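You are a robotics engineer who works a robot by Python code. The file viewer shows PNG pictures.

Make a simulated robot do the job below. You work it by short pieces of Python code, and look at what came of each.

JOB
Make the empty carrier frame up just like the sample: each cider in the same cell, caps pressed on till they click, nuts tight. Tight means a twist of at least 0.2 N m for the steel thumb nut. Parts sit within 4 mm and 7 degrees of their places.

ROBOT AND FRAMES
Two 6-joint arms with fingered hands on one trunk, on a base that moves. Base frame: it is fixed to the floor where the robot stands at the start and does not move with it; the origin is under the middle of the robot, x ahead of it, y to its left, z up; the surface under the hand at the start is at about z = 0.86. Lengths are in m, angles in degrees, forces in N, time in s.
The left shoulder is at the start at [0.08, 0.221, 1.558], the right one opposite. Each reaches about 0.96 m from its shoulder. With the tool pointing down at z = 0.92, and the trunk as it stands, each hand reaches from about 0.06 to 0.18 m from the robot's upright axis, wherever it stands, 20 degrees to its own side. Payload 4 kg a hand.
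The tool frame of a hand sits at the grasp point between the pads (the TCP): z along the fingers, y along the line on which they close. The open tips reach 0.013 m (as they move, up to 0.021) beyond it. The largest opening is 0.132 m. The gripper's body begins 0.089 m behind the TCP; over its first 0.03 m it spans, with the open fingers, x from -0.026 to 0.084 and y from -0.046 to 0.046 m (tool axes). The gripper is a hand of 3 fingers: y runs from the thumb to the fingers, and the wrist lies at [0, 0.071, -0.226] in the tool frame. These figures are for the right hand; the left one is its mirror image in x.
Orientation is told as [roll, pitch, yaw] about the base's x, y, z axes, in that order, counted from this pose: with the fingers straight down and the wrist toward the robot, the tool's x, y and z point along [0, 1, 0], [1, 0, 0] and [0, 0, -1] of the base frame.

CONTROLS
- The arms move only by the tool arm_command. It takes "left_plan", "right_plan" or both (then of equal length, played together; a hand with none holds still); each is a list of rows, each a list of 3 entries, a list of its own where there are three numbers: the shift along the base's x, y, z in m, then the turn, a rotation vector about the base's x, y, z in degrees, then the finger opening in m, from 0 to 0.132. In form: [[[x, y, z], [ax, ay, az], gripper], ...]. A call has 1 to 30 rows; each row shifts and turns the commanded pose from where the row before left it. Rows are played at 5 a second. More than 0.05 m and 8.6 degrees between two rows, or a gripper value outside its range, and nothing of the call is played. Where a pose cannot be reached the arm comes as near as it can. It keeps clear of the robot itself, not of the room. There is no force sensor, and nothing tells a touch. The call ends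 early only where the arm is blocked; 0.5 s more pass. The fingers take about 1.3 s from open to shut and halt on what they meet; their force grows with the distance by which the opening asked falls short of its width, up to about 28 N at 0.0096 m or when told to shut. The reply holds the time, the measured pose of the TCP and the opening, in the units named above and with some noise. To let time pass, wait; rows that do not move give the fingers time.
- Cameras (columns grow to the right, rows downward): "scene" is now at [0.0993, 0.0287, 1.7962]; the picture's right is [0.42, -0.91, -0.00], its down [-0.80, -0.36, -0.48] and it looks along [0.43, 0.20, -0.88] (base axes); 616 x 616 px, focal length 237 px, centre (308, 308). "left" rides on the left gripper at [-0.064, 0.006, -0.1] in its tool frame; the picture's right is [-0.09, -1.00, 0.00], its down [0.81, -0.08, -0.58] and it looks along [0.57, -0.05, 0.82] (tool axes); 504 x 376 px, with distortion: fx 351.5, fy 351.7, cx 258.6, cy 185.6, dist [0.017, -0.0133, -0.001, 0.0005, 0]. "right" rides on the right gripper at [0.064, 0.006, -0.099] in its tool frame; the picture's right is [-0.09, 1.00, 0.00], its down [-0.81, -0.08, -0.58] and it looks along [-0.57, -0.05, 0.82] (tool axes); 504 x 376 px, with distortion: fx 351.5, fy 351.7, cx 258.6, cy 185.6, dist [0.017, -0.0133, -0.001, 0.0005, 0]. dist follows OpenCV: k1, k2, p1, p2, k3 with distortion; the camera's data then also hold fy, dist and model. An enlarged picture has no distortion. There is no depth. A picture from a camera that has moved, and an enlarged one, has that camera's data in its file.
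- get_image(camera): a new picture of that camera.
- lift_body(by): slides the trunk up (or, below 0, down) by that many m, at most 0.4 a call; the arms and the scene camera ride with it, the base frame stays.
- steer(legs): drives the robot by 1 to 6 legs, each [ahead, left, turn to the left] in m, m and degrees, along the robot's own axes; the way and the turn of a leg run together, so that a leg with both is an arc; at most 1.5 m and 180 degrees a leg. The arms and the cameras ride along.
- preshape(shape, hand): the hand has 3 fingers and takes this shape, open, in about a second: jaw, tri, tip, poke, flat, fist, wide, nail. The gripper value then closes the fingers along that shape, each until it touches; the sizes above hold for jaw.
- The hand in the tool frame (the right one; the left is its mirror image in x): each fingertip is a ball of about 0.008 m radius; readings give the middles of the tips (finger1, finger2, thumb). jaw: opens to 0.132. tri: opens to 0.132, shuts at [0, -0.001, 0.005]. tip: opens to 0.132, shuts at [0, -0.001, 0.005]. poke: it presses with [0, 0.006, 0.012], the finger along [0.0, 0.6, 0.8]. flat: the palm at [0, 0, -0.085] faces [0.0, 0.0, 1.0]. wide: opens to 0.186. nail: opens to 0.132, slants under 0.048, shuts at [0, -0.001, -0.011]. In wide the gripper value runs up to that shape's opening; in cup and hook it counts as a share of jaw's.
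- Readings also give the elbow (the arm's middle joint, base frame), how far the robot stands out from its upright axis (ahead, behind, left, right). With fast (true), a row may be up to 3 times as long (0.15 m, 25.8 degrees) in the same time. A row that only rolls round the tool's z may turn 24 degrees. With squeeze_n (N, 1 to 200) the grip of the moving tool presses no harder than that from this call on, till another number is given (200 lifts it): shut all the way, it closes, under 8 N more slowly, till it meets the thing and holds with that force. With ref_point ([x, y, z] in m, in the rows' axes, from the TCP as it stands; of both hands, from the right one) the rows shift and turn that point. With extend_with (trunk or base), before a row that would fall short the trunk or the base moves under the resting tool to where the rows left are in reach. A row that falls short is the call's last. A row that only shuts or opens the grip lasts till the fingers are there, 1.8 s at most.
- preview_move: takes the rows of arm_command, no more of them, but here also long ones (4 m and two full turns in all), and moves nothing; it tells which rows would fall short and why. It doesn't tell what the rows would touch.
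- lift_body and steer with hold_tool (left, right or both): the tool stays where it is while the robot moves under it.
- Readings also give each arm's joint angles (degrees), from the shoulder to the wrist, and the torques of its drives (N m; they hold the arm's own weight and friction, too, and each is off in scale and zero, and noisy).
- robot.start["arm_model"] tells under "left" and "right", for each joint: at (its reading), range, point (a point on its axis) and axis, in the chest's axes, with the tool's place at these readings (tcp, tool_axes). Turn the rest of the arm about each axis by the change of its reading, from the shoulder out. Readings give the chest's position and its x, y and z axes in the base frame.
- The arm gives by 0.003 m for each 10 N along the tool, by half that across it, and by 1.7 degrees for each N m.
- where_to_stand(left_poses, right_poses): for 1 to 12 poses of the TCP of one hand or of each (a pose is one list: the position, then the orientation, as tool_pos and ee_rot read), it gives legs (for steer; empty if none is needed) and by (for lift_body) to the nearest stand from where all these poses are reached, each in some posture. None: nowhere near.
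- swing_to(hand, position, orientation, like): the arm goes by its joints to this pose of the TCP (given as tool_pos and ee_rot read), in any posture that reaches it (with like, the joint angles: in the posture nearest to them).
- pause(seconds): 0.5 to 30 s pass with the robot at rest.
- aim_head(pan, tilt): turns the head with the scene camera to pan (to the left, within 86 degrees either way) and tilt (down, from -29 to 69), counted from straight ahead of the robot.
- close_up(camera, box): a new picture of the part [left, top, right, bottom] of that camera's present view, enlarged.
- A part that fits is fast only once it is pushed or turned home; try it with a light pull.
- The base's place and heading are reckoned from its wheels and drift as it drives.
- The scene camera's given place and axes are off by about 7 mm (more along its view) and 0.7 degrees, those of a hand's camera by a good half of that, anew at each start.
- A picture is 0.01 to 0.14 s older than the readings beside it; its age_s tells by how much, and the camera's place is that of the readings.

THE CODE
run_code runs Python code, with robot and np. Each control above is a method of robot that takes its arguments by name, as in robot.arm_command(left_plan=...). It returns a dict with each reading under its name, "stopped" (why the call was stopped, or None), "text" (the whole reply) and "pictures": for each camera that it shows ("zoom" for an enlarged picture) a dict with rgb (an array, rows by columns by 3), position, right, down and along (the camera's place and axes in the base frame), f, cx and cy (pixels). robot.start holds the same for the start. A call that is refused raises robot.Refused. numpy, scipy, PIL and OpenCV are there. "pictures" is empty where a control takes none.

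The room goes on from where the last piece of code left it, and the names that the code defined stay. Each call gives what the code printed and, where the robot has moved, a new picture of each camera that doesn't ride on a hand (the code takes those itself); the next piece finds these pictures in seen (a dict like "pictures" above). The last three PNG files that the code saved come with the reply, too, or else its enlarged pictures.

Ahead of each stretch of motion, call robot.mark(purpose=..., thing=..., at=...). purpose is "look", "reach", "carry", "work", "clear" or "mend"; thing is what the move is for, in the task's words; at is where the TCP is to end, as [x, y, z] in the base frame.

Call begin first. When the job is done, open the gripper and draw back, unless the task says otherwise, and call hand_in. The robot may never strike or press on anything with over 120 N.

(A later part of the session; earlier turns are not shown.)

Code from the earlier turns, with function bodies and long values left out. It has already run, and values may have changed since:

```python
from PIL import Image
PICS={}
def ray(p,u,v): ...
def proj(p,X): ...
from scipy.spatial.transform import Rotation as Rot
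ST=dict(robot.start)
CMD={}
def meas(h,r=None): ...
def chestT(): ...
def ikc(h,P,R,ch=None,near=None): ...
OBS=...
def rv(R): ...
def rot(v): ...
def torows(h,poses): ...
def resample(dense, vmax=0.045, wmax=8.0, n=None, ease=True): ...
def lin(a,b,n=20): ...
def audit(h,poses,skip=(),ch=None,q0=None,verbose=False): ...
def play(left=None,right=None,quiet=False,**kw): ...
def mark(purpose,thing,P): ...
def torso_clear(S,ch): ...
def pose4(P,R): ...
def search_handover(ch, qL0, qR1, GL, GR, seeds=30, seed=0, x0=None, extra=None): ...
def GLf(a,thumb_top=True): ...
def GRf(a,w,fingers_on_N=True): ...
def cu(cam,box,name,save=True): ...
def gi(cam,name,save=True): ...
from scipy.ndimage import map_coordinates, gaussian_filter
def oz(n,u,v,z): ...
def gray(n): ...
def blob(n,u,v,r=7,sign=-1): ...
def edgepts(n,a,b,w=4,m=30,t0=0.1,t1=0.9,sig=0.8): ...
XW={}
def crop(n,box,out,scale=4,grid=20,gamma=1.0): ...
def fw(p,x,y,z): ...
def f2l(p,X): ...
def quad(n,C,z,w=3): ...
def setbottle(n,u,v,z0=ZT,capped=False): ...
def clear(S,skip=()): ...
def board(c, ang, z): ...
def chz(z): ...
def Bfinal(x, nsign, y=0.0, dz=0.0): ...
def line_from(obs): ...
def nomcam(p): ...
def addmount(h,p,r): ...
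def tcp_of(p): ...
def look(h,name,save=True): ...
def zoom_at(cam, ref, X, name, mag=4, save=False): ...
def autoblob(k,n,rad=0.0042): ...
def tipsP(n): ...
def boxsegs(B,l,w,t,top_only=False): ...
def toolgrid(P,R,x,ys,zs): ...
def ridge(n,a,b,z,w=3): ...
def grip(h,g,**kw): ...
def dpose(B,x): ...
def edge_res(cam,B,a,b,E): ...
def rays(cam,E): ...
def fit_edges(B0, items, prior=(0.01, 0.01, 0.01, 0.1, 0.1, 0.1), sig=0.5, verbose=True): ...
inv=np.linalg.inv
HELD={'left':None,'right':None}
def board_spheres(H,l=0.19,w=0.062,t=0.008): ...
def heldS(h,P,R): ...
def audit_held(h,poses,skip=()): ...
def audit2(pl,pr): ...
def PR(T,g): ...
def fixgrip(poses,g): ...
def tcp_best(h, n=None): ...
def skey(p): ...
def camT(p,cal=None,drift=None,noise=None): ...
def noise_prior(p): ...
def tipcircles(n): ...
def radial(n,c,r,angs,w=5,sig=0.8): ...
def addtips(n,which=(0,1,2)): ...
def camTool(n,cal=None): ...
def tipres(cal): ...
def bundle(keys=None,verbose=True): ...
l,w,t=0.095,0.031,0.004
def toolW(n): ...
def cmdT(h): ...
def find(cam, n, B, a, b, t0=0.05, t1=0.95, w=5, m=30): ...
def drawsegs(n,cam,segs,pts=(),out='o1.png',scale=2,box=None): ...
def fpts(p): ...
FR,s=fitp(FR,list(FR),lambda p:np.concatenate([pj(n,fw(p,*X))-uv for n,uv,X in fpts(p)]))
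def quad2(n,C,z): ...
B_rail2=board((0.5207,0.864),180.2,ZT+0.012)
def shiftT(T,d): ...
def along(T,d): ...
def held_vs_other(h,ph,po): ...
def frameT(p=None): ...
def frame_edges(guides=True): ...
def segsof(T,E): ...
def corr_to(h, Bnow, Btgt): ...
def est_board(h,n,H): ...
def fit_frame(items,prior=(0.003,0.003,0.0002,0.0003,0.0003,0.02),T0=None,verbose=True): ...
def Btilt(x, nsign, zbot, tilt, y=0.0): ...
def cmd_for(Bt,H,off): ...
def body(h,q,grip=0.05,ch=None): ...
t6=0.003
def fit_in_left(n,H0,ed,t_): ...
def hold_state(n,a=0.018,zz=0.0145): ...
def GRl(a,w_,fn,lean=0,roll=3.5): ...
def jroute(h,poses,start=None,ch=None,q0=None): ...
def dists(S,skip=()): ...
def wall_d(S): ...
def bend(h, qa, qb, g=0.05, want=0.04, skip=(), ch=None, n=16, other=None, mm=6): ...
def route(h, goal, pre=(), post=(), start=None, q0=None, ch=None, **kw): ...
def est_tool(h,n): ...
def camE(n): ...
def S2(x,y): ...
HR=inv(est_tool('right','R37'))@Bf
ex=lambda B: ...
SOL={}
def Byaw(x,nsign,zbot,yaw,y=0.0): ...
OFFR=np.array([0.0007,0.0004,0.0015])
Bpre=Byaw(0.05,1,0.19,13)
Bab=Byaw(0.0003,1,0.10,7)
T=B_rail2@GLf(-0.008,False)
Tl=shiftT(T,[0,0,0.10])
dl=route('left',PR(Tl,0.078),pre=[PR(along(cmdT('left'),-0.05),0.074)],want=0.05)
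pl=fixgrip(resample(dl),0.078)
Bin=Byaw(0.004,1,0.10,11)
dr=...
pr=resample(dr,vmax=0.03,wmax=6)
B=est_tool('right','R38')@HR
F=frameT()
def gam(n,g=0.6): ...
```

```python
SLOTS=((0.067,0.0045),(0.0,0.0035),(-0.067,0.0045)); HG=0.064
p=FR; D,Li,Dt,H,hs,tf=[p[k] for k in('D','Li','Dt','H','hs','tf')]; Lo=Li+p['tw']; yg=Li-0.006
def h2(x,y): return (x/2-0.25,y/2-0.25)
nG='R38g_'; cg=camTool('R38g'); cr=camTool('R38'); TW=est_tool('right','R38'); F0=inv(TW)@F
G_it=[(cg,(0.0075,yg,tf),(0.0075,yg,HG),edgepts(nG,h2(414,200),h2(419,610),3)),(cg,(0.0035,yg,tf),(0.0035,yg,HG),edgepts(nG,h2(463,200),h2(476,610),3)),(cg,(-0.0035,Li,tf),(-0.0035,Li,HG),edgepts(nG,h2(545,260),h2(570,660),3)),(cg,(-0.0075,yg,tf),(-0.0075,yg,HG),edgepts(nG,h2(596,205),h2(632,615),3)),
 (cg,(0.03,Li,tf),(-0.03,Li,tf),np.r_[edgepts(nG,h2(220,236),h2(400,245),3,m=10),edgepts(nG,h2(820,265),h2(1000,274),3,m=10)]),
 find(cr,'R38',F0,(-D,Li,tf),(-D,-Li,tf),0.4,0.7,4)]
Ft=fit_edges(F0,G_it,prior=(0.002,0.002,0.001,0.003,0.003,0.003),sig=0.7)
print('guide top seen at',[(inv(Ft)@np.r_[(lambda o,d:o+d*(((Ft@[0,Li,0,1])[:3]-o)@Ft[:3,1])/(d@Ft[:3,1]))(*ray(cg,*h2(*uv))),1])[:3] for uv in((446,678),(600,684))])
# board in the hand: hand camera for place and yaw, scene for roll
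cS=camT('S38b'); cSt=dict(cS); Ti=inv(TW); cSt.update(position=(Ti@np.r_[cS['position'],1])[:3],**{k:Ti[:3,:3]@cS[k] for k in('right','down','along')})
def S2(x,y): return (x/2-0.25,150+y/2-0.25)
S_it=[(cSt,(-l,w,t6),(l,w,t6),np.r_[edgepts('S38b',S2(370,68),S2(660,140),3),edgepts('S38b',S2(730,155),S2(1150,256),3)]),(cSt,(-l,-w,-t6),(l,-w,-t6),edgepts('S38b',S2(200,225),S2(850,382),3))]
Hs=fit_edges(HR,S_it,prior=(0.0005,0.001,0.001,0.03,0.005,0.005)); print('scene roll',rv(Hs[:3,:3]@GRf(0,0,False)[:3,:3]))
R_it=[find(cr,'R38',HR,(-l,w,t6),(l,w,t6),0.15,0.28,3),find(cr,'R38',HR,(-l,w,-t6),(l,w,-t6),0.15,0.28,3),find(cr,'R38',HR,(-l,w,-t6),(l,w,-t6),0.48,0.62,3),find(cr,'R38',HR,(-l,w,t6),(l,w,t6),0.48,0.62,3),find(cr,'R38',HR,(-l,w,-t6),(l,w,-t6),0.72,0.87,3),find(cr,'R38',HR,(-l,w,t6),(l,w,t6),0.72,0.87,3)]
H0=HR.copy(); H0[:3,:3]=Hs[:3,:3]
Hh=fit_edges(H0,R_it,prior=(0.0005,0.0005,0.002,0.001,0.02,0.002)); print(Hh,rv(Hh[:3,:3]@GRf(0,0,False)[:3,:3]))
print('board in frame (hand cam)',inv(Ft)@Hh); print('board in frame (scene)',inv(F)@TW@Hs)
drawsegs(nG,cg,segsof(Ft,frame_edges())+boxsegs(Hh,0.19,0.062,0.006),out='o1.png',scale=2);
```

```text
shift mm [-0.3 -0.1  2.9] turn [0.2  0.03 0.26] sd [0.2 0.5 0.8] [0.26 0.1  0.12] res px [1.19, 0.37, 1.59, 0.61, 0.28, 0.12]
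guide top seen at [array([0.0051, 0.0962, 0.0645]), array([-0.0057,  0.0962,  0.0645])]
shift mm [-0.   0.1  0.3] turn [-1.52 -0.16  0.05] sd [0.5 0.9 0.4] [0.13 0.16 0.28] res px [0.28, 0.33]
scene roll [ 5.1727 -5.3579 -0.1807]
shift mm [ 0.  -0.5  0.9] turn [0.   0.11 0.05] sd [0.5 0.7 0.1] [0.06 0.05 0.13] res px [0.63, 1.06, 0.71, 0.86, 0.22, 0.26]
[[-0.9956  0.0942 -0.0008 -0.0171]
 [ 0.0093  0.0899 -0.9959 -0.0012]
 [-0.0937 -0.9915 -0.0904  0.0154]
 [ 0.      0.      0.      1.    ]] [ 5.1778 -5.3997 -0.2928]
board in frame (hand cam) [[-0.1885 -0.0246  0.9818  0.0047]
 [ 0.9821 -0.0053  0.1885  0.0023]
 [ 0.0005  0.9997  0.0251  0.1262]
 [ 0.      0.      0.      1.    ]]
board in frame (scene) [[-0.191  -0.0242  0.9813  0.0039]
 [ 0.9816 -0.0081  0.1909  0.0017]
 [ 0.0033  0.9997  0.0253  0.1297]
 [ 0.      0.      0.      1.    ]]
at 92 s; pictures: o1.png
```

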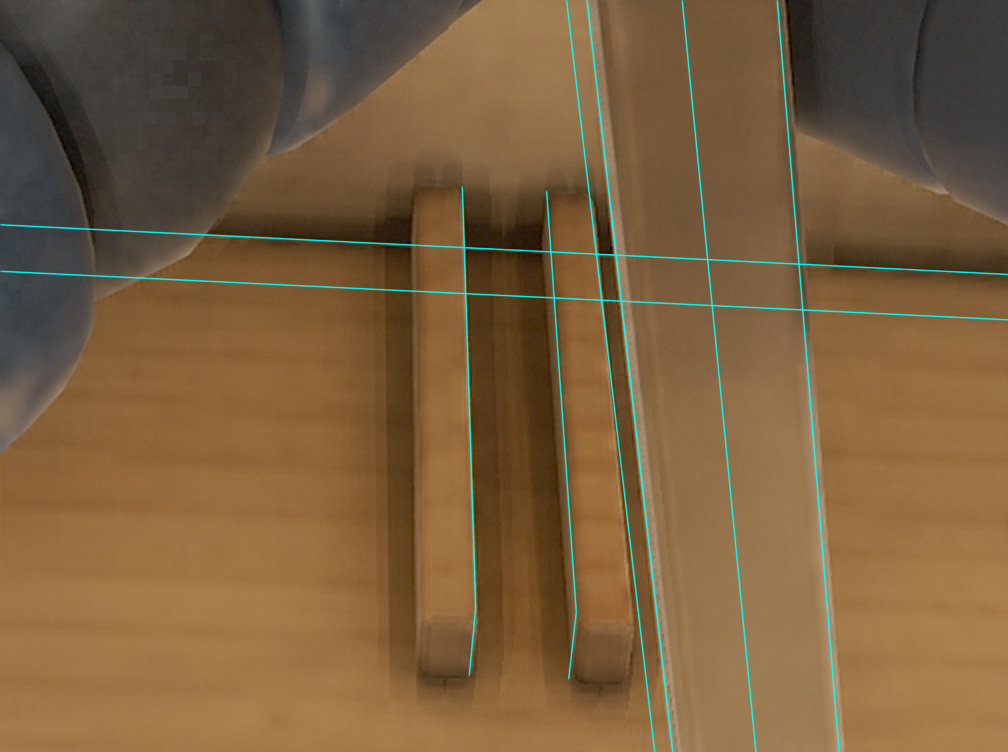

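```python
def setroll(H,roll,pivot):
    cur=rv(H[:3,:3]@GRf(0,0,False)[:3,:3])[0]; Rr=rot([roll-cur,0,0]); pv=np.array(pivot); return pose4(pv+Rr@(H[:3,3]-pv),Rr@H[:3,:3])
H0=setroll(Hh,4.65,(Hh@[0,w,0,1])[:3]); HR=fit_edges(H0,R_it,prior=(0.0003,0.0003,0.002,0.0005,0.02,0.001)); print(HR)
Brel=inv(Ft)@HR; Brel[1,3]=0.001; Brel[2,3]=0.1295; Bnow=F@Brel; print(Brel)
Ta=corr_to('right',Bnow,Byaw(0.002,1,0.09,6)); Tb=corr_to('right',Bnow,Byaw(0.0,1,0.076,0)); Tc=corr_to('right',Bnow,Byaw(0.0,1,0.0675,0))
pr=resample(lin(CMD['right'],PR(Ta,0.0))+lin(PR(Ta,0.0),PR(Tb,0.0))[1:]+lin(PR(Tb,0.0),PR(Tc,0.0))[1:],vmax=0.008,wmax=3); audit('right',pr)
r=play(right=pr); look('right','R39',False); zoom_at('right','R39',fw(FR,0,0.09,0.045),'R39g',mag=4)
gi('scene','S39',False); zoom_at('scene','S39',fw(FR,0.0,-0.02,0.07),'S39b',mag=9)
B=est_tool('right','R39')@HR; print(inv(F)@B)
drawsegs(gam('R39g'),camE('R39g'),segsof(F,frame_edges()),out='o1.png',scale=2)
drawsegs(gam('S39b',0.8),camT('S39b'),segsof(F,frame_edges())+boxsegs(B,0.19,0.062,0.006),out='o2.png',scale=2,box=(0,120,616,500));
```

```text
shift mm [ 0.  -0.1 -0. ] turn [-0.    0.05  0.01] sd [0.3 0.3 0. ] [0.03 0.04 0.06] res px [0.63, 1.05, 0.72, 0.86, 0.21, 0.27]
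[[-0.9955  0.0944 -0.0017 -0.0172]
 [ 0.0094  0.0807 -0.9967 -0.0009]
 [-0.0939 -0.9923 -0.0813  0.0156]
 [ 0.      0.      0.      1.    ]]
[[-0.1885 -0.0155  0.9819  0.0044]
 [ 0.9821 -0.0037  0.1885  0.001 ]
 [ 0.0007  0.9999  0.016   0.1295]
 [ 0.      0.      0.      1.    ]]
right 6 rows; joint margin (np.float64(15.6), 4) max dq 2.4 clear ((0.004, 'frame', 22), 3) q end [ 26.   1.   0. 120.  10. -86. 156.]
right P [ 0.5221 -0.2038  0.9798] rpy [  5.4  -4.4 177.9] err mm [1.3 1.8 1.2] rot [-0.  -0.2 -0. ] grip 0.0001 q [26.1, 0.2, 0.0, 120.9, 10.0, -86.5, 156.3] tq [-3.37, 5.8, -0.31, 7.67, -0.32, 0.38, -0.14]
R39 tcp [ 0.5218 -0.2025  0.9799] err mm [1.  3.  1.2] rot [ 0.08 -0.02 -0.07]
[[-0.0004 -0.0029  1.      0.0003]
 [ 1.     -0.0015  0.0004  0.0013]
 [ 0.0015  1.      0.0029  0.0992]
 [ 0.      0.      0.      1.    ]]
at 93 s; pictures: scene, o1.png, o2.png
```

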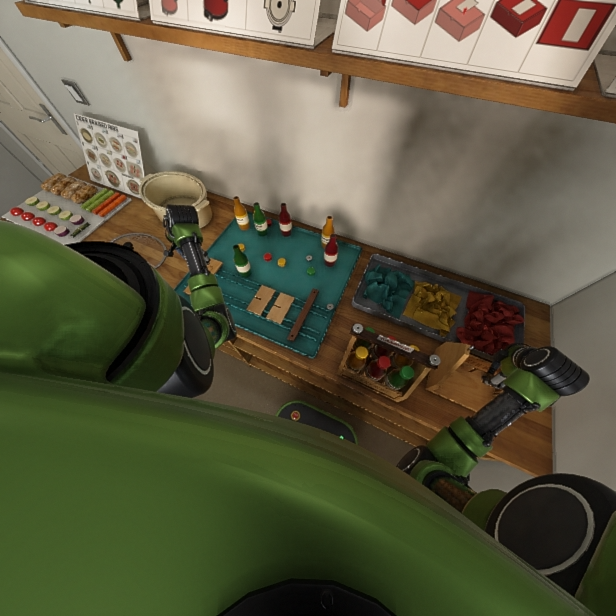

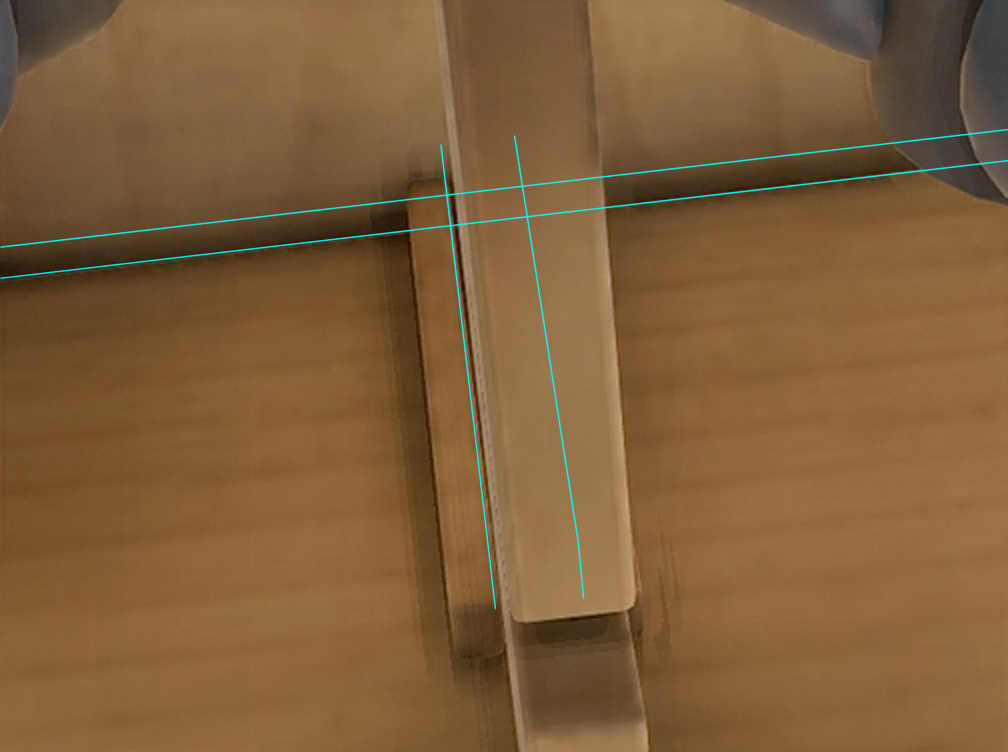

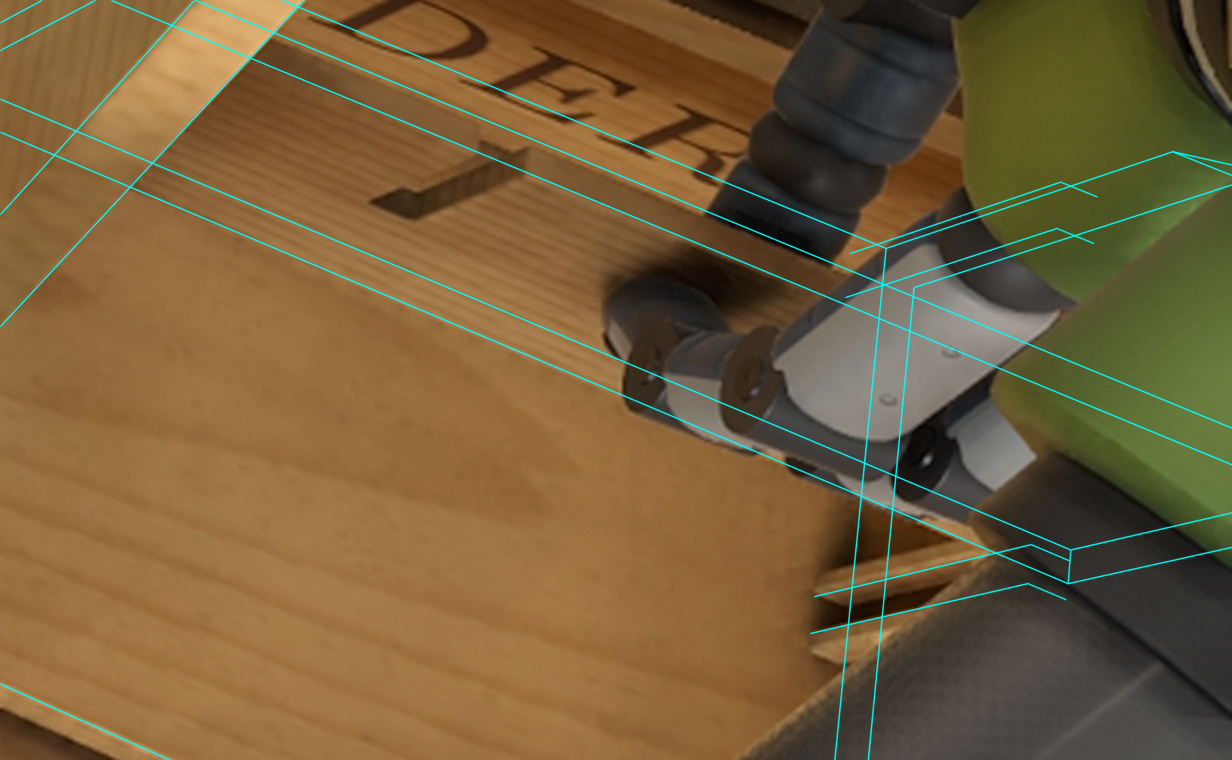

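```python
for n,k,uv,r_ in(('R21','nut2',(231,343),3.5),('R36','nut2',(322,4),3),('R35','hnear',(312,101),4)):
    try: print(n,k,'seen-model px',np.array(blob(n,*uv,r_))-proj(camE(n),XW[k]),'dist',np.linalg.norm(XW[k]-camE(n)['position']))
    except Exception as e: print(n,k,e)
def notch_edges(): return [((x,y0,z),(x,y1,z)) for x in(0.0293,0.0363,-0.0293,-0.0363) for z in(t6,-t6) for y0,y1 in((0,w),)]+[((x,w,t6),(x,w,-t6)) for x in(0.0293,0.0363,-0.0293,-0.0363)]
drawsegs(gam('R21',0.8),camE('R21'),segsof(F,frame_edges(False))+boxsegs(Bfinal(0.067,1),0.19,0.062,0.008),pts=[],out='o1.png',scale=3,box=(200,0,450,376))
drawsegs('R39g_',camTool('R39g'),segsof(HR,notch_edges())+boxsegs(HR,0.19,0.062,0.006),out='o2.png',scale=2,box=(150,150,400,376))
drawsegs('S39b_',camT('S39b'),segsof(B,notch_edges()),out='o3.png',scale=3,box=(130,130,400,300));
```

```text
R21 nut2 seen-model px [0.253 0.018] dist 0.6450277686066278
R36 nut2 seen-model px [-0.9472 -0.3509] dist 0.434361235455963
R35 hnear seen-model px [-1.0006 -0.1076] dist 0.6164010500315862
at 93 s; pictures: o1.png, o2.png, o3.png
```

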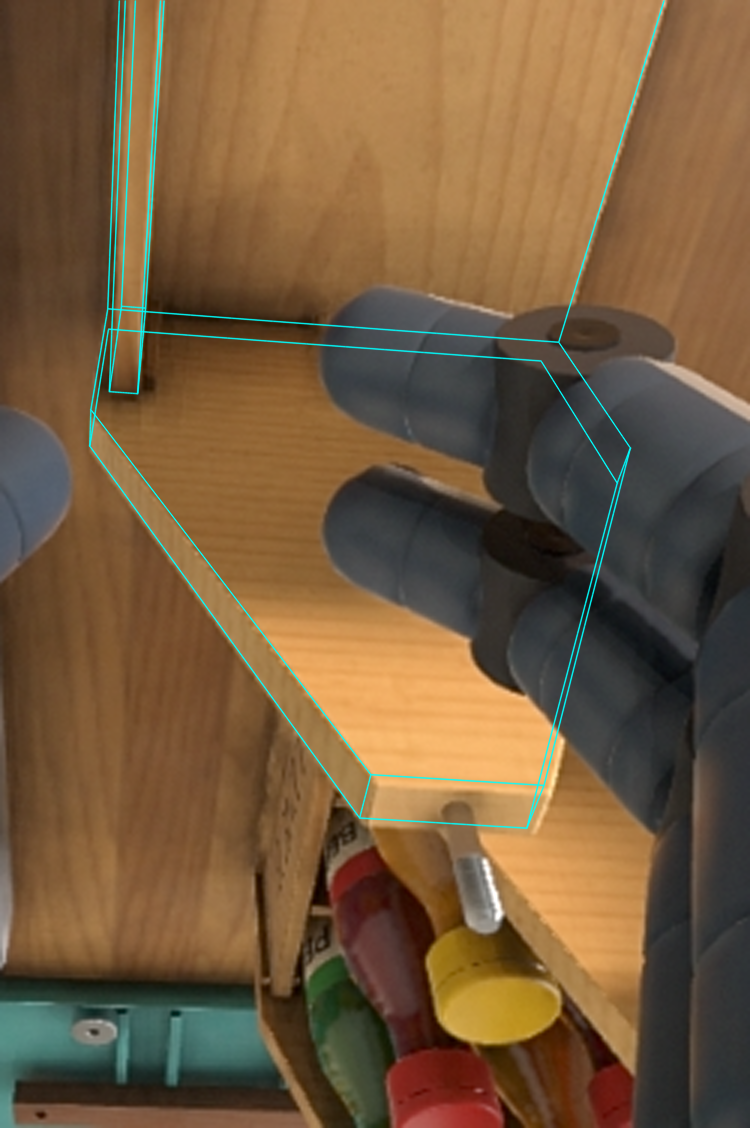

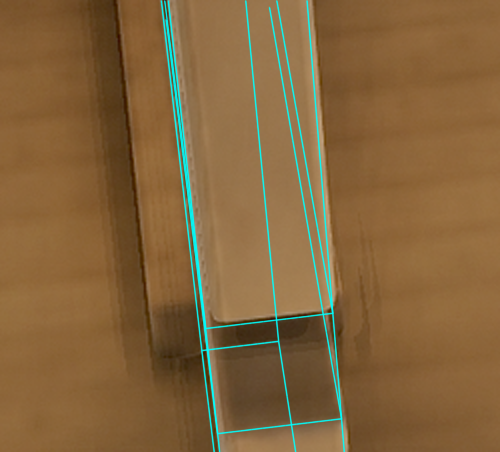

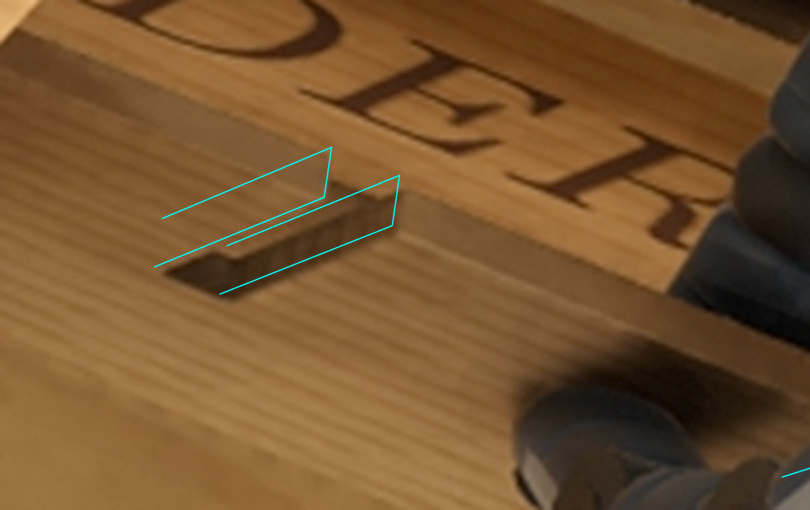

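```python
cg=camTool('R39g'); cr=camTool('R39'); TW=est_tool('right','R39'); F0=inv(TW)@F; nG='R39g_'
G_it=[(cg,(0.0075,yg,tf),(0.0075,yg,HG),edgepts(nG,h2(409,200),h2(450,595),3)),(cg,(0.03,Li,tf),(-0.03,Li,tf),np.r_[edgepts(nG,h2(20,277),h2(370,236),3,m=10),edgepts(nG,h2(640,205),h2(880,177),3,m=10)]),
 find(cr,'R39',F0,(-D,Li,tf),(-D,-Li,tf),0.4,0.75,5)]
Ft=fit_edges(F0,G_it,prior=(0.002,0.002,0.001,0.002,0.002,0.005),sig=0.7)
Br=inv(Ft)@HR; print('bottom ends in frame',[(Br@[s*l,-w,0,1])[:3] for s in(1,-1)])
cS=camT('S39b')
def S2(x,y): return (x/2-0.25,120+y/2-0.25)
S_it=[find(cS,'S39b',B,(-l,w,t6),(l,w,t6),0.68,0.85,4),find(cS,'S39b',B,(-l,w,t6),(l,w,t6),0.3,0.6,4),find(cS,'S39b',B,(-l,-w,-t6),(l,-w,-t6),0.45,0.82,4),(cS,(-l,-w,-t6),(l,-w,-t6),edgepts('S39b',S2(935,525),S2(985,548),3,m=8))]
Bs=fit_edges(B,S_it,prior=(0.0005,0.0007,0.001,0.003,0.006,0.002)); print('scene',[(inv(F)@Bs@[s*l,-w,0,1])[:3] for s in(1,-1)])
SG=[(cS,(0.0035,-yg,tf),(0.0035,-yg,HG),edgepts('S39b',S2(820,595),S2(975,556),2,m=12))]
crop('S39b_',(390,360,520,470),'c1.png',7,grid=10)
print('guide feet', [f2l(FR,oz('S39b',*S2(*uv),FR['z0']+tf)) for uv in((815,594),(809,652))])
```

```text
shift mm [-0.2  2.9  1.1] turn [-0.   -0.08  0.07] sd [0.2 0.6 0.8] [0.11 0.12 0.14] res px [0.18, 0.18, 0.18]
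bottom ends in frame [array([0.0007, 0.0934, 0.0673]), array([ 0.0006, -0.0966,  0.067 ])]
shift mm [-0.  -0.2 -0.5] turn [-0.47  0.07 -0.01] sd [0.5 0.7 0.4] [0.14 0.1  0.11] res px [0.25, 0.29, 0.84, 0.37]
scene [array([0.0001, 0.0963, 0.068 ]), array([ 0.0004, -0.0937,  0.0678])]
guide feet [array([ 0.004 , -0.0904,  0.0101]), array([-0.007 , -0.0904,  0.0101])]
at 93 s; pictures: c1.png
```

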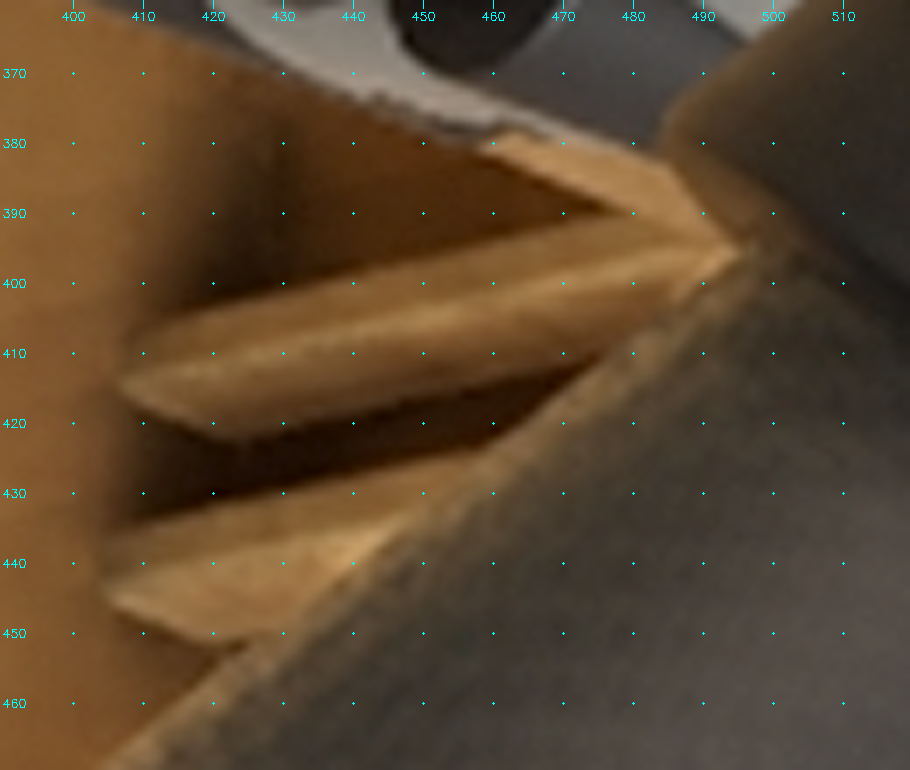

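```python
P0,R1_,_=CMD['right']; e0=(meas('right')[0]+tcp_of('R39')[0])/2-P0
r=play(right=[(P0+[-0.0004,0.0002,-z],R1_,0.0) for z in(0.002,0.0045,0.007)]); look('right','R40',False)
e=(meas('right')[0]+tcp_of('R40')[0])/2-CMD['right'][0]; print('err before',e0,'now',e)
cu('right',[230,240,330,376],'R40n',False); cr=camTool('R40')
def notchrow(n):
    g=gray(n)[260:320,276:283].mean(1); d=np.diff(gaussian_filter(g,0.8)); return 260.5+d.argmin(),260.5+d.argmax()
print(notchrow('R38'),notchrow('R39'),notchrow('R40'))
zoom_at('right','R40',fw(FR,0,0.09,0.045),'R40g',mag=4); Image.fromarray(PICS[gam('R40g')]['rgb']).save('o1.png')
gi('scene','S40',False); zoom_at('scene','S40',fw(FR,0.0,-0.02,0.07),'S40b',mag=9); B=est_tool('right','R40')@HR; print(inv(F)@B)
drawsegs(gam('S40b',0.8),camT('S40b'),boxsegs(B,0.19,0.062,0.006),out='o2.png',scale=1.6,box=(0,120,616,500));
```

```text
right P [ 0.5201 -0.2038  0.9718] rpy [  5.4  -4.5 177.9] err mm [-0.3  1.5  0.2] rot [-0.  -0.1 -0. ] grip 0.0001 q [26.1, -0.4, 0.0, 120.3, 10.0, -85.3, 156.0] tq [-3.4, 5.58, -0.47, 8.08, -0.37, 0.4, -0.05]
R40 tcp [ 0.5224 -0.2027  0.973 ] err mm [2.  2.7 1.4] rot [-0.08 -0.09  0.01]
err before [0.0012 0.0024 0.0012] now [0.0009 0.0021 0.0008]
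(np.float64(282.5), np.float64(297.5)) (np.float64(282.5), np.float64(297.5)) (np.float64(282.5), np.float64(297.5))
[[-0.0011 -0.0027  1.     -0.0004]
 [ 1.     -0.0002  0.0011  0.0011]
 [ 0.0002  1.      0.0027  0.0917]
 [ 0.      0.      0.      1.    ]]
at 95 s; pictures: scene, o1.png, o2.png
```

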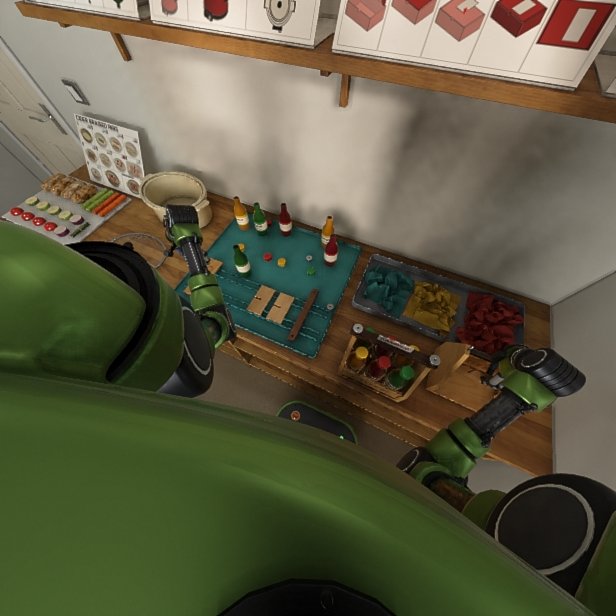

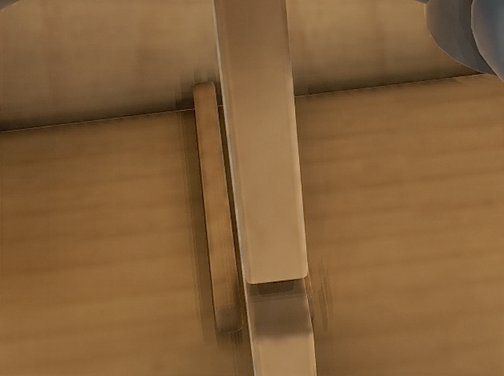

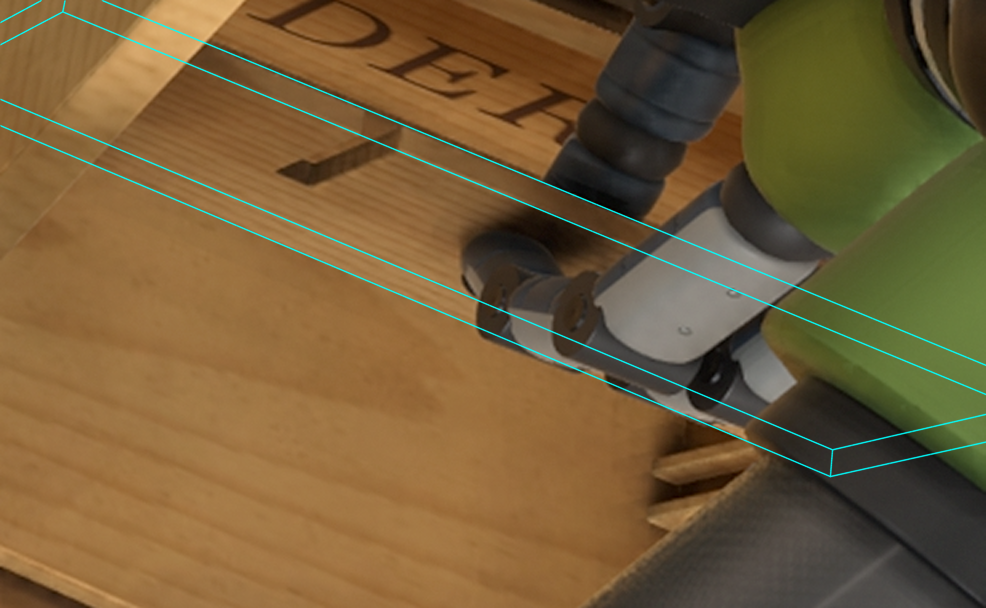

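```python
def zerr(h,n):
    look(h,n,False); return (meas(h)[0]+tcp_of(n)[0])/2-CMD[h][0]
P0,R1_,_=CMD['right']
r=play(right=[(P0+[0,0,-z],R1_,0.0) for z in(0.003,0.008)],quiet=True); e=zerr('right','R41'); print(e,notchrow('R41'))
if e[2]<0.003 and abs(notchrow('R41')[0]-282.5)<1.5:
    P0=CMD['right'][0]
    r=play(right=[(P0+[0.0003,0,-z],R1_,0.0) for z in(0.007,0.018,0.030,0.039,0.043,0.0455)]); e=zerr('right','R42'); print(e,notchrow('R42'))
    B=est_tool('right','R42')@HR; print(inv(F)@B)
    Image.fromarray(PICS['R42']['rgb']).save('o1.png')
```

```text
R41 tcp [ 0.5216 -0.2037  0.9639] err mm [1.3 1.6 0.2] rot [ 0.06  0.05 -0.07]
[0.0015 0.0011 0.0002] (np.float64(282.5), np.float64(297.5))
right P [ 0.5219 -0.2031  0.9209] rpy [  5.3  -4.4 177.8] err mm [1.2 2.2 2.8] rot [ 0.1 -0.2 -0.1] grip 0.0001 q [26.1, -2.9, 0.0, 113.9, 10.3, -76.5, 154.4] tq [-3.84, 4.0, -0.49, 5.91, -0.11, 0.13, -0.06]
R42 tcp [ 0.5221 -0.2033  0.9218] err mm [1.4 2.  3.6] rot [ 0.   -0.14 -0.06]
[0.0013 0.0021 0.0032] (np.float64(283.5), np.float64(298.5))
[[ 0.0003 -0.004   1.      0.0004]
 [ 1.     -0.0018 -0.0003  0.0012]
 [ 0.0018  1.      0.004   0.0407]
 [ 0.      0.      0.      1.    ]]
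at 97 s; pictures: scene, o1.png
```

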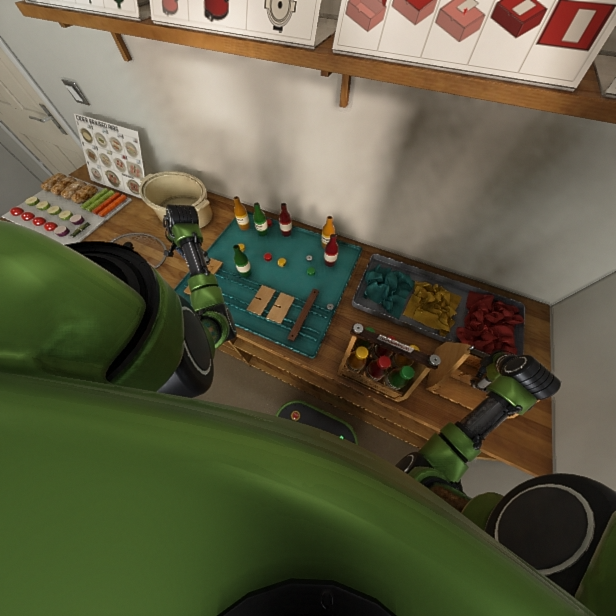

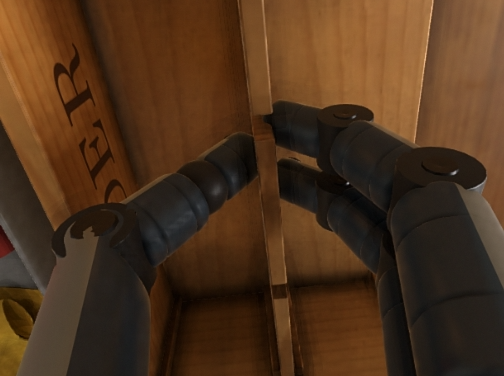

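```python
HELD['right']=None; OBS['ldiv']=([0.516,-0.285,0.86],[0.527,-0.093,0.936])
c=camE('L38'); it=[find(c,'L38',B_rail2,(-l,-w,t),(l,-w,t),0.03,0.45),find(c,'L38',B_rail2,(-l,w,t),(l,w,t),0.03,0.45),find(c,'L38',B_rail2,(-l,-w,t),(-l,w,t),0.1,0.9)]
t=0.004
it=[find(c,'L38',B_rail2,(-l,-w,t),(l,-w,t),0.03,0.6),find(c,'L38',B_rail2,(-l,w,t),(l,w,t),0.03,0.6),find(c,'L38',B_rail2,(-l,-w,t),(-l,w,t),0.1,0.9)]
B_rail2=fit_edges(B_rail2,it,prior=(0.01,0.01,0.0007,0.001,0.001,0.1)); print(B_rail2)
GL2=GLf(-0.006,False); GL2[2,3]=0.005; GR2=GRl(0.034,0.017,False,0,3.5)
T=B_rail2@GL2; q=ikc('left',T[:3,3]+[0,0,0.05],T[:3,:3]); T2=Bfinal(-0.067,1,dz=0.11)@GR2; q1=ikc('right',T2[:3,3],T2[:3,:3])
for dz_ in(0,0.06,0.11):
    T2=Bfinal(-0.067,1,dz=dz_)@GR2; q1_=ikc('right',T2[:3,3],T2[:3,:3]); print(np.round(q1_),clear(body('right',q1_,0.006)),torso_clear(body('right',q1_,0.006),chestT()))
BH3,xh3=search_handover(chestT(),q,q1,GL2,GR2,seeds=5,x0=SOL[False,False][1],extra=lambda B:300*max(0,B[2,3]-1.15)+1000*max(0,0.66-B[0,3])+600*max(0,0.2-B[1,3]))
```

```text
shift mm [-1.6 -1.8 -0.4] turn [ 0.    0.   -0.13] sd [0.4 0.1 0.5] [0.06 0.06 0.16] res px [0.12, 0.11, 0.03]
[[-1.      0.0012 -0.      0.5223]
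 [-0.0012 -1.      0.      0.8658]
 [-0.      0.      1.      0.8766]
 [ 0.      0.      0.      1.    ]]
[ 26. -14.   0. 124.  15. -77. 156.] (0.014, 'ldiv', 32) -0.005032715316212945
[ 26. -11.   0. 132.  15. -87. 159.] (0.034, 'frame', 21) 0.004833538598848129
[ 26.  -6.   0. 137.  15. -97. 161.] (0.049, 'frame', 21) 0.018015808962676426
216 pos [0.672  0.3738 1.15  ] L [-0.84  0.09 -0.54] W [-0.54 -0.23  0.81] N [-0.04  0.97  0.24] aa 0.034
     [  19.   25.    0.   96.   45. -103. -107.] 12 0.125 0.135
     [-39.  24.   0. 108.  20. -76. 124.] 39 0.045 0.04
220 pos [0.6903 0.2828 1.1386] L [-0.77  0.37 -0.52] W [-0.54  0.06  0.84] N [0.34 0.93 0.15] aa 0.034
     [   8.   37.    0.   71.   51. -103. -121.] 12 0.104 0.174
     [-38.  24.   0. 109.   0. -79. 140.] 32 0.045 0.04
225 pos [0.6864 0.3072 1.15  ] L [-0.84  0.1  -0.53] W [-0.53  0.07  0.85] N [ 0.12  0.99 -0.  ] aa 0.034
     [  13.   29.    0.   81.   58.  -98. -110.] 17 0.112 0.142
     [-39.  28.   0. 107.   6. -88. 127.] 27 0.045 0.055
at 97 s; pictures: none, as the robot has not moved
```

```python
ps=[PR(shiftT(cmdT('right'),[0,0,0.1]),0.02)]+[PR(Bfinal(-0.067,1,dz=z)@GR2,0.02) for z in(0.11,0.05,0.0)]
print(robot.preview_move(right_plan=torows('right',ps))['text'])
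BH3,xh3=search_handover(chestT(),q,q1,GL2,GR2,seeds=0,x0=np.r_[0.69,0.3,1.15,Rot.from_matrix(np.array([[-0.84,0.1,-0.53],[-0.53,0.07,0.85],[0.12,0.99,0]]).T).as_rotvec()],extra=lambda B:300*max(0,B[2,3]-1.15)+1000*max(0,0.68-B[0,3])+600*abs(0.26-B[1,3]))
TRpre=along(BH3@GR2,-0.05)
P0,R1_,_=CMD['right']
dr=route('right',PR(TRpre,0.035),start=(P0+[0,0,0.003],R1_,0.024),pre=[(P0+[0,0.003,0.035],R1_,0.024),(P0+[0.02,0.015,0.10],R1_,0.024)],want=0.04)
pr=[(P0+[0,0,0.002],R1_,0.024),(P0+[0,0,0.003],R1_,0.024)]+fixgrip(resample(dr,vmax=0.04),0.024); audit('right',pr)
print(np.round([p[0] for p in pr[::2]],3).tolist())
Tg=B_rail2@GL2; Pg,Rg=Tg[:3,3].copy(),Tg[:3,:3].copy(); print(Pg)
pl=fixgrip(resample(lin(CMD['left'],(Pg+[-0.0003,-0.0008,0.012],Rg,0.078)),vmax=0.025),0.078); audit('left',pl,skip=('table',))
```

```text
every row is in reach
right fingertips at the last pose, as now bent (base frame): [[0.472, -0.071, 0.917], [0.468, -0.047, 0.917], [0.487, -0.056, 0.917]]
236 pos [0.7013 0.264  1.15  ] L [-0.7   0.42 -0.58] W [-0.55  0.21  0.81] N [0.46 0.88 0.08] aa 0.034
     [   6.   43.    0.   59.   56. -102. -129.] 13 0.097 0.198
     [-40.  26.   0. 106. -10. -80. 143.] 29 0.045 0.048
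right 20 rows; joint margin (np.float64(11.9), 4) max dq 6.2 clear ((0.004, 'frame', 22), 0) q end [-43.  29.   0. 110. -13. -87. 144.]
[[0.521, -0.205, 0.92], [0.521, -0.203, 0.941], [0.54, -0.191, 1.017], [0.59, -0.162, 1.072], [0.626, -0.107, 1.116], [0.643, -0.032, 1.136], [0.647, 0.047, 1.137], [0.648, 0.127, 1.131], [0.649, 0.205, 1.143], [0.645, 0.278, 1.175]]
[0.5283 0.8658 0.8816]
left 5 rows; joint margin (np.float64(35.5), 0) max dq 3.1 clear ((0.06, 'g2', 25), 4) q end [  45.   25.    0.   72.  -29.  -69. -131.]
at 97 s; pictures: scene
```

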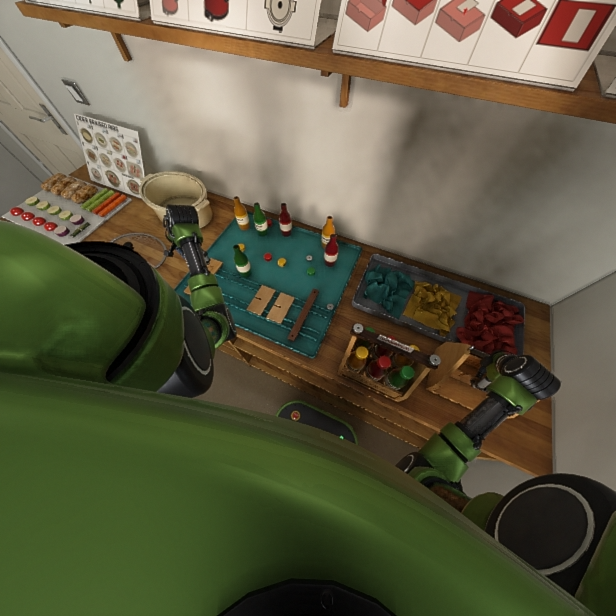

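```python
pr1=pr[:10]; pr1=pr1[:2]+fixgrip(resample([ (P0+[0,0,0.003],R1_,0.024)]+pr[2:10],vmax=0.04),0.024)
pl=fixgrip(resample(lin(CMD['left'],(Pg+[-0.0003,-0.0008,0.012],Rg,0.078)),n=len(pr1)),0.078)
mark('reach','front side rail',Pg)
r=play(left=pl,right=pr1); look('left','L43',False); look('right','R43')
gi('scene','S43',False); zoom_at('scene','S43',fw(FR,0.0,0.0,0.08),'S43f',mag=5.5,save=True)
c=camTool('L43'); H0=inv(est_tool('left','L43'))@B_rail2
it=[find(c,'L43',H0,(-l,-w,t),(l,-w,t),0.03,0.3),find(c,'L43',H0,(-l,w,t),(l,w,t),0.03,0.3),find(c,'L43',H0,(-l,-w,t),(l,-w,t),0.58,0.68),find(c,'L43',H0,(-l,w,t),(l,w,t),0.55,0.68),find(c,'L43',H0,(-l,-w,t),(-l,w,t),0.1,0.9)]
Hn=fit_edges(H0,it,prior=(0.01,0.01,0.003,0.002,0.002,0.1)); print(Hn)
drawsegs('L43',c,boxsegs(Hn,0.19,0.062,0.008,True),out='o1.png',scale=1.5);
```

```text
left P [0.5287 0.8664 0.8952] rpy [  0.2   0.1 -89.7] err mm [0.7 1.4 1.6] rot [ 0.1 -0.2  0.2] grip 0.0779 q [45.6, 24.0, 0.0, 74.1, -28.8, -69.7, -131.8] tq [0.27, 13.26, 0.41, 7.09, -0.47, 0.23, 0.13]
right P [ 0.638  -0.0698  1.1306] rpy [  20.9    6.4 -160.7] err mm [1.5 1.3 1.7] rot [-0.1  0.3  0.1] grip 0.0241 q [-0.1, 14.1, 0.0, 128.2, -1.2, -91.9, 153.5] tq [-2.21, 8.52, -0.41, 6.48, -0.35, 0.55, -0.19]
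L43 tcp [0.5287 0.8654 0.8945] err mm [0.6 0.4 0.9] rot [ 0.06 -0.19  0.32]
R43 tcp [ 0.6371 -0.07    1.131 ] err mm [0.6 1.1 2. ] rot [-0.23  0.17  0.06]
shift mm [-0.   0.6 -1.3] turn [0.   0.06 0.04] sd [0.4 0.  0.2] [0.11 0.12 0.06] res px [0.13, 0.2, 0.08, 0.09, 0.06]
[[-1.     -0.004   0.0023 -0.0064]
 [-0.004   1.     -0.0014  0.0007]
 [-0.0023 -0.0015 -1.      0.0195]
 [ 0.      0.      0.      1.    ]]
at 100 s; pictures: scene, R43.png, S43f.png, o1.png
```

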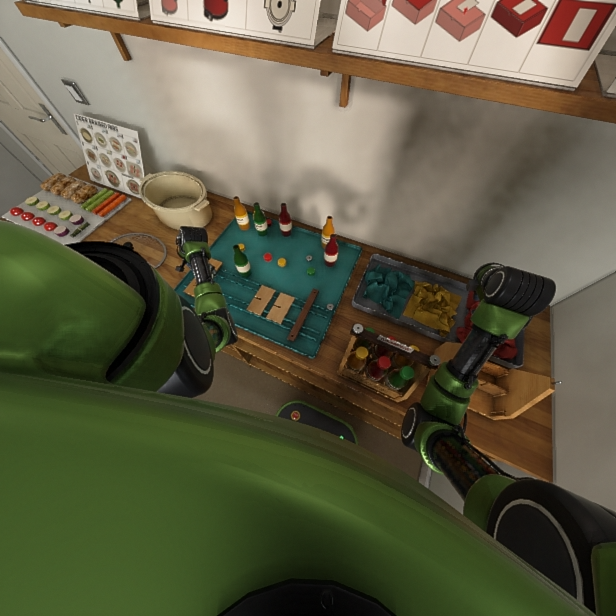

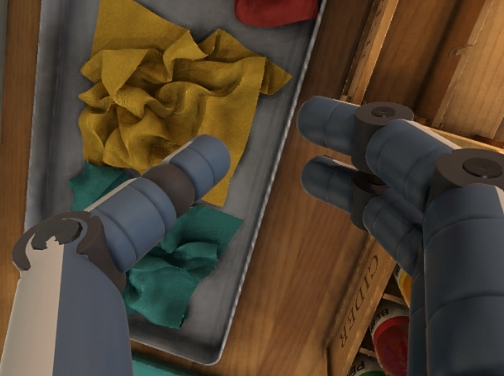

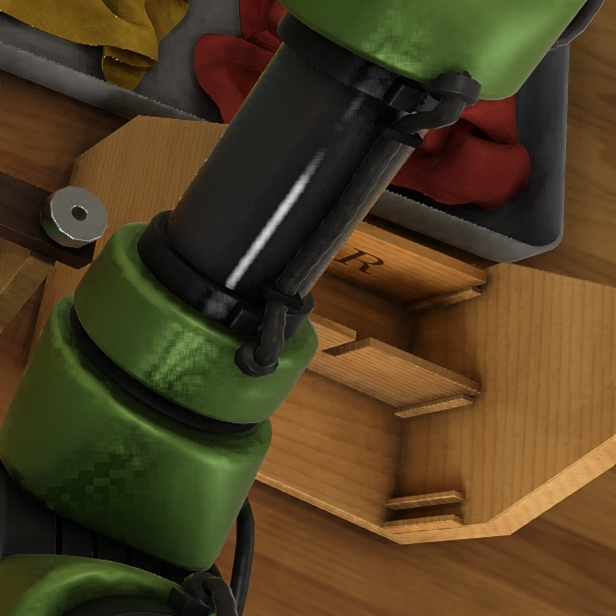

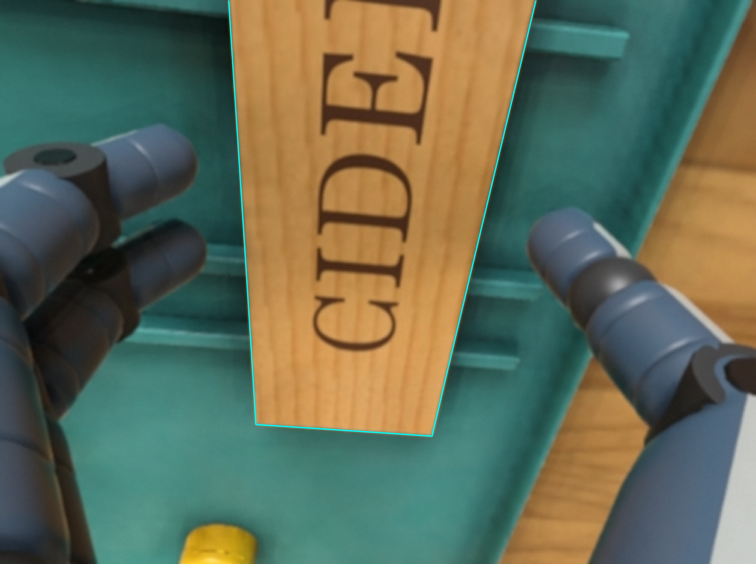

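```python
GL2=GLf(-0.006,False); GL2[2,3]=0.0045
Tg=cmdT('left')@Hn@GL2; Pg=Tg[:3,3].copy(); P0=CMD['left'][0].copy(); Rg=rot([-0.1,0.2,-0.2])@Rg
r=play(left=[(P0+(Pg-P0)*s,Rg,0.072) for s in(0.35,0.8,1.0)])
grip('left',0.0,squeeze_n=14); r=play(left=[tuple(CMD['left'])],quiet=True); print(ST['left_grip_width'])
def hold_fit(n,H0,l_,t_,spans,end=-1):
    look('left',n,False); c=camTool(n)
    it=[find(c,n,H0,(-l_,s*w,t_),(l_,s*w,t_),a,b,7) for s,a,b in spans]+[find(c,n,H0,(end*l_,-w,t_),(end*l_,w,t_),0.1,0.9,9)]
    H=fit_edges(H0,it,prior=(0.01,0.01,0.01,0.05,0.05,0.1)); print(H[:3,3],'grip',ST['left_grip_width'],ST['left_fingertips']); return H
sp=[(-1,0.03,0.28),(1,0.03,0.25),(-1,0.6,0.7),(1,0.62,0.7)]
H44=hold_fit('L44',inv(GL2),l,t,sp)
mark('carry','front side rail',Pg+[0,0,0.03])
r=play(left=[(Pg+[0,0,z],Rg,0.0) for z in(0.005,0.015,0.028)]); H45=hold_fit('L45',H44,l,t,sp)
drawsegs('L45',camTool('L45'),boxsegs(H45,0.19,0.062,0.008,True),out='o1.png',scale=1.5);
```

```text
left P [0.5282 0.8653 0.8822] rpy [ -0.3  -0.2 -90.1] err mm [0.6 1.  3.6] rot [-0.1  0.1  0. ] grip 0.0716 q [45.5, 24.1, 0.0, 71.5, -29.1, -67.7, -131.1] tq [-0.6, 13.13, 0.01, 6.52, -0.55, 0.26, 0.11]
clock 101.8 grip 0.0568 [[-0.0111, 0.0367, 0.0042], [0.0119, 0.0369, 0.0047], [0.0003, -0.0368, 0.0042]]
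0.0569
L44 tcp [0.5281 0.865  0.8816] err mm [0.5 0.8 3. ] rot [-0.11  0.12  0.01]
shift mm [0.5 0.3 0.4] turn [-0.77  0.58  0.32] sd [0.5 0.1 0.1] [0.51 0.18 0.05] res px [0.07, 0.1, 0.06, 0.09, 0.06]
[-0.0065  0.0003  0.0041] grip 0.0569 [[-0.0111, 0.0367, 0.0042], [0.0119, 0.0369, 0.0047], [0.0003, -0.0368, 0.0042]]
left P [0.5283 0.8639 0.9069] rpy [ -0.2  -0.2 -90.3] err mm [ 0.7 -0.3  0.3] rot [-0.1  0.  -0.2] grip 0.0569 q [45.5, 24.1, 0.0, 75.9, -28.4, -71.6, -133.4] tq [0.13, 14.16, 0.3, 6.68, -0.45, 0.14, 0.0]
L45 tcp [0.5281 0.8639 0.9068] err mm [ 0.5 -0.3  0.2] rot [-0.11  0.2  -0.03]
shift mm [-0.1  0.  -0.1] turn [-0.    0.02  0.  ] sd [0.5 0.1 0.1] [0.5  0.17 0.05] res px [0.09, 0.03, 0.14, 0.05, 0.02]
[-0.0064  0.0003  0.0042] grip 0.0569 [[-0.0111, 0.0367, 0.0042], [0.0119, 0.0369, 0.0047], [0.0003, -0.0368, 0.0042]]
at 103 s; pictures: scene, o1.png
```

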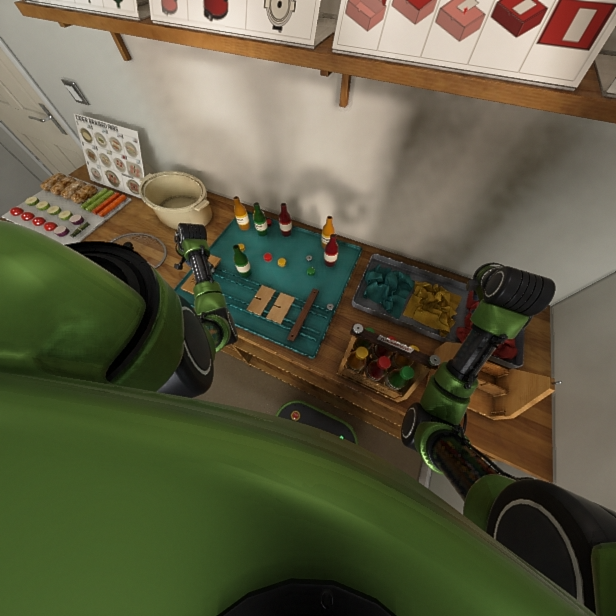

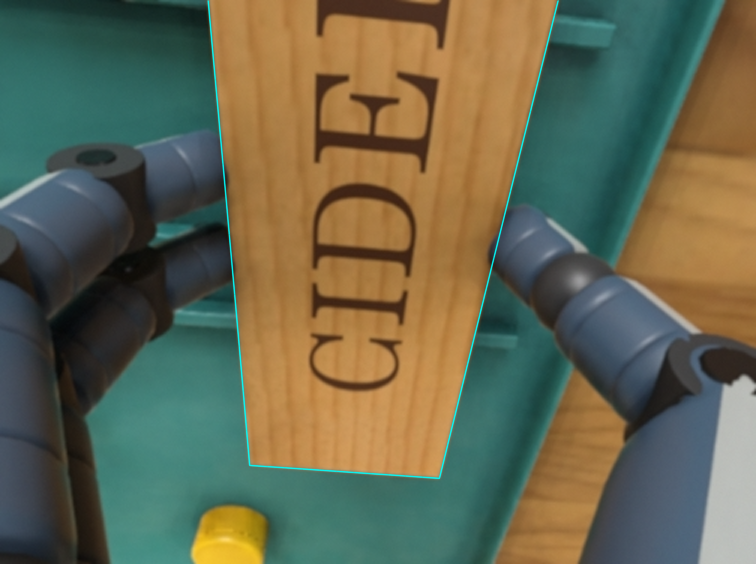

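```python
HL=H45; GL=inv(HL); HELD['left']=board_spheres(HL)
GR2=GRl(0.036,0.017,False,0,3.0)
TL=BH3@GL; TRpre=along(BH3@GR2,-0.05); P0,R0_,_=CMD['left']
dl=route('left',PR(TL,0.0),pre=[(P0+[0,0,0.02],R0_,0.0)],want=0.045)
dr=route('right',PR(TRpre,0.035),want=0.045)
pl=resample(dl,vmax=0.04,wmax=7); pr=fixgrip(resample(dr,n=len(pl)),0.035)
audit('left',pl); audit_held('left',pl); audit('right',pr); audit2(pl,pr); held_vs_other('left',pl,pr)
print(robot.preview_move(left_plan=torows('left',pl),right_plan=torows('right',pr))['text'])
```

```text
left 23 rows; joint margin (np.float64(12.9), 22) max dq 4.8 clear ((0.048, 'table', 24), 0) q end [   6.   44.    0.   58.   56. -102. -130.]
left held clear ((0.045, 'b4n', 51), 8) [0.047, 0.08, 0.08, 0.065, 0.045, 0.067, 0.096, 0.099, 0.061, 0.072, 0.134, 0.149]
right 23 rows; joint margin (np.float64(15.8), 2) max dq 3.9 clear ((0.041, 'sample', 8), 12) q end [-43.  29.   0. 111. -13. -87. 144.]
hand to hand [0.322 0.322 0.322 0.322 0.322 0.322 0.321 0.32  0.319 0.319 0.318 0.307 0.289 0.27  0.249 0.228 0.207 0.167 0.126 0.09  0.061 0.031 0.016]
held to other hand [0.83  0.836 0.835 0.817 0.784 0.748 0.709 0.666 0.62  0.571 0.518 0.465 0.413 0.361 0.311 0.261 0.214 0.169 0.126 0.089 0.055 0.033 0.03 ]
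every row is in reach
left fingertips at the last pose, as now bent (base frame): [[0.609, 0.404, 1.178], [0.627, 0.398, 1.192], [0.661, 0.393, 1.125]]
right fingertips at the last pose, as now bent (base frame): [[0.576, 0.396, 1.186], [0.557, 0.402, 1.172], [0.579, 0.438, 1.182]]
at 103 s; pictures: scene
```

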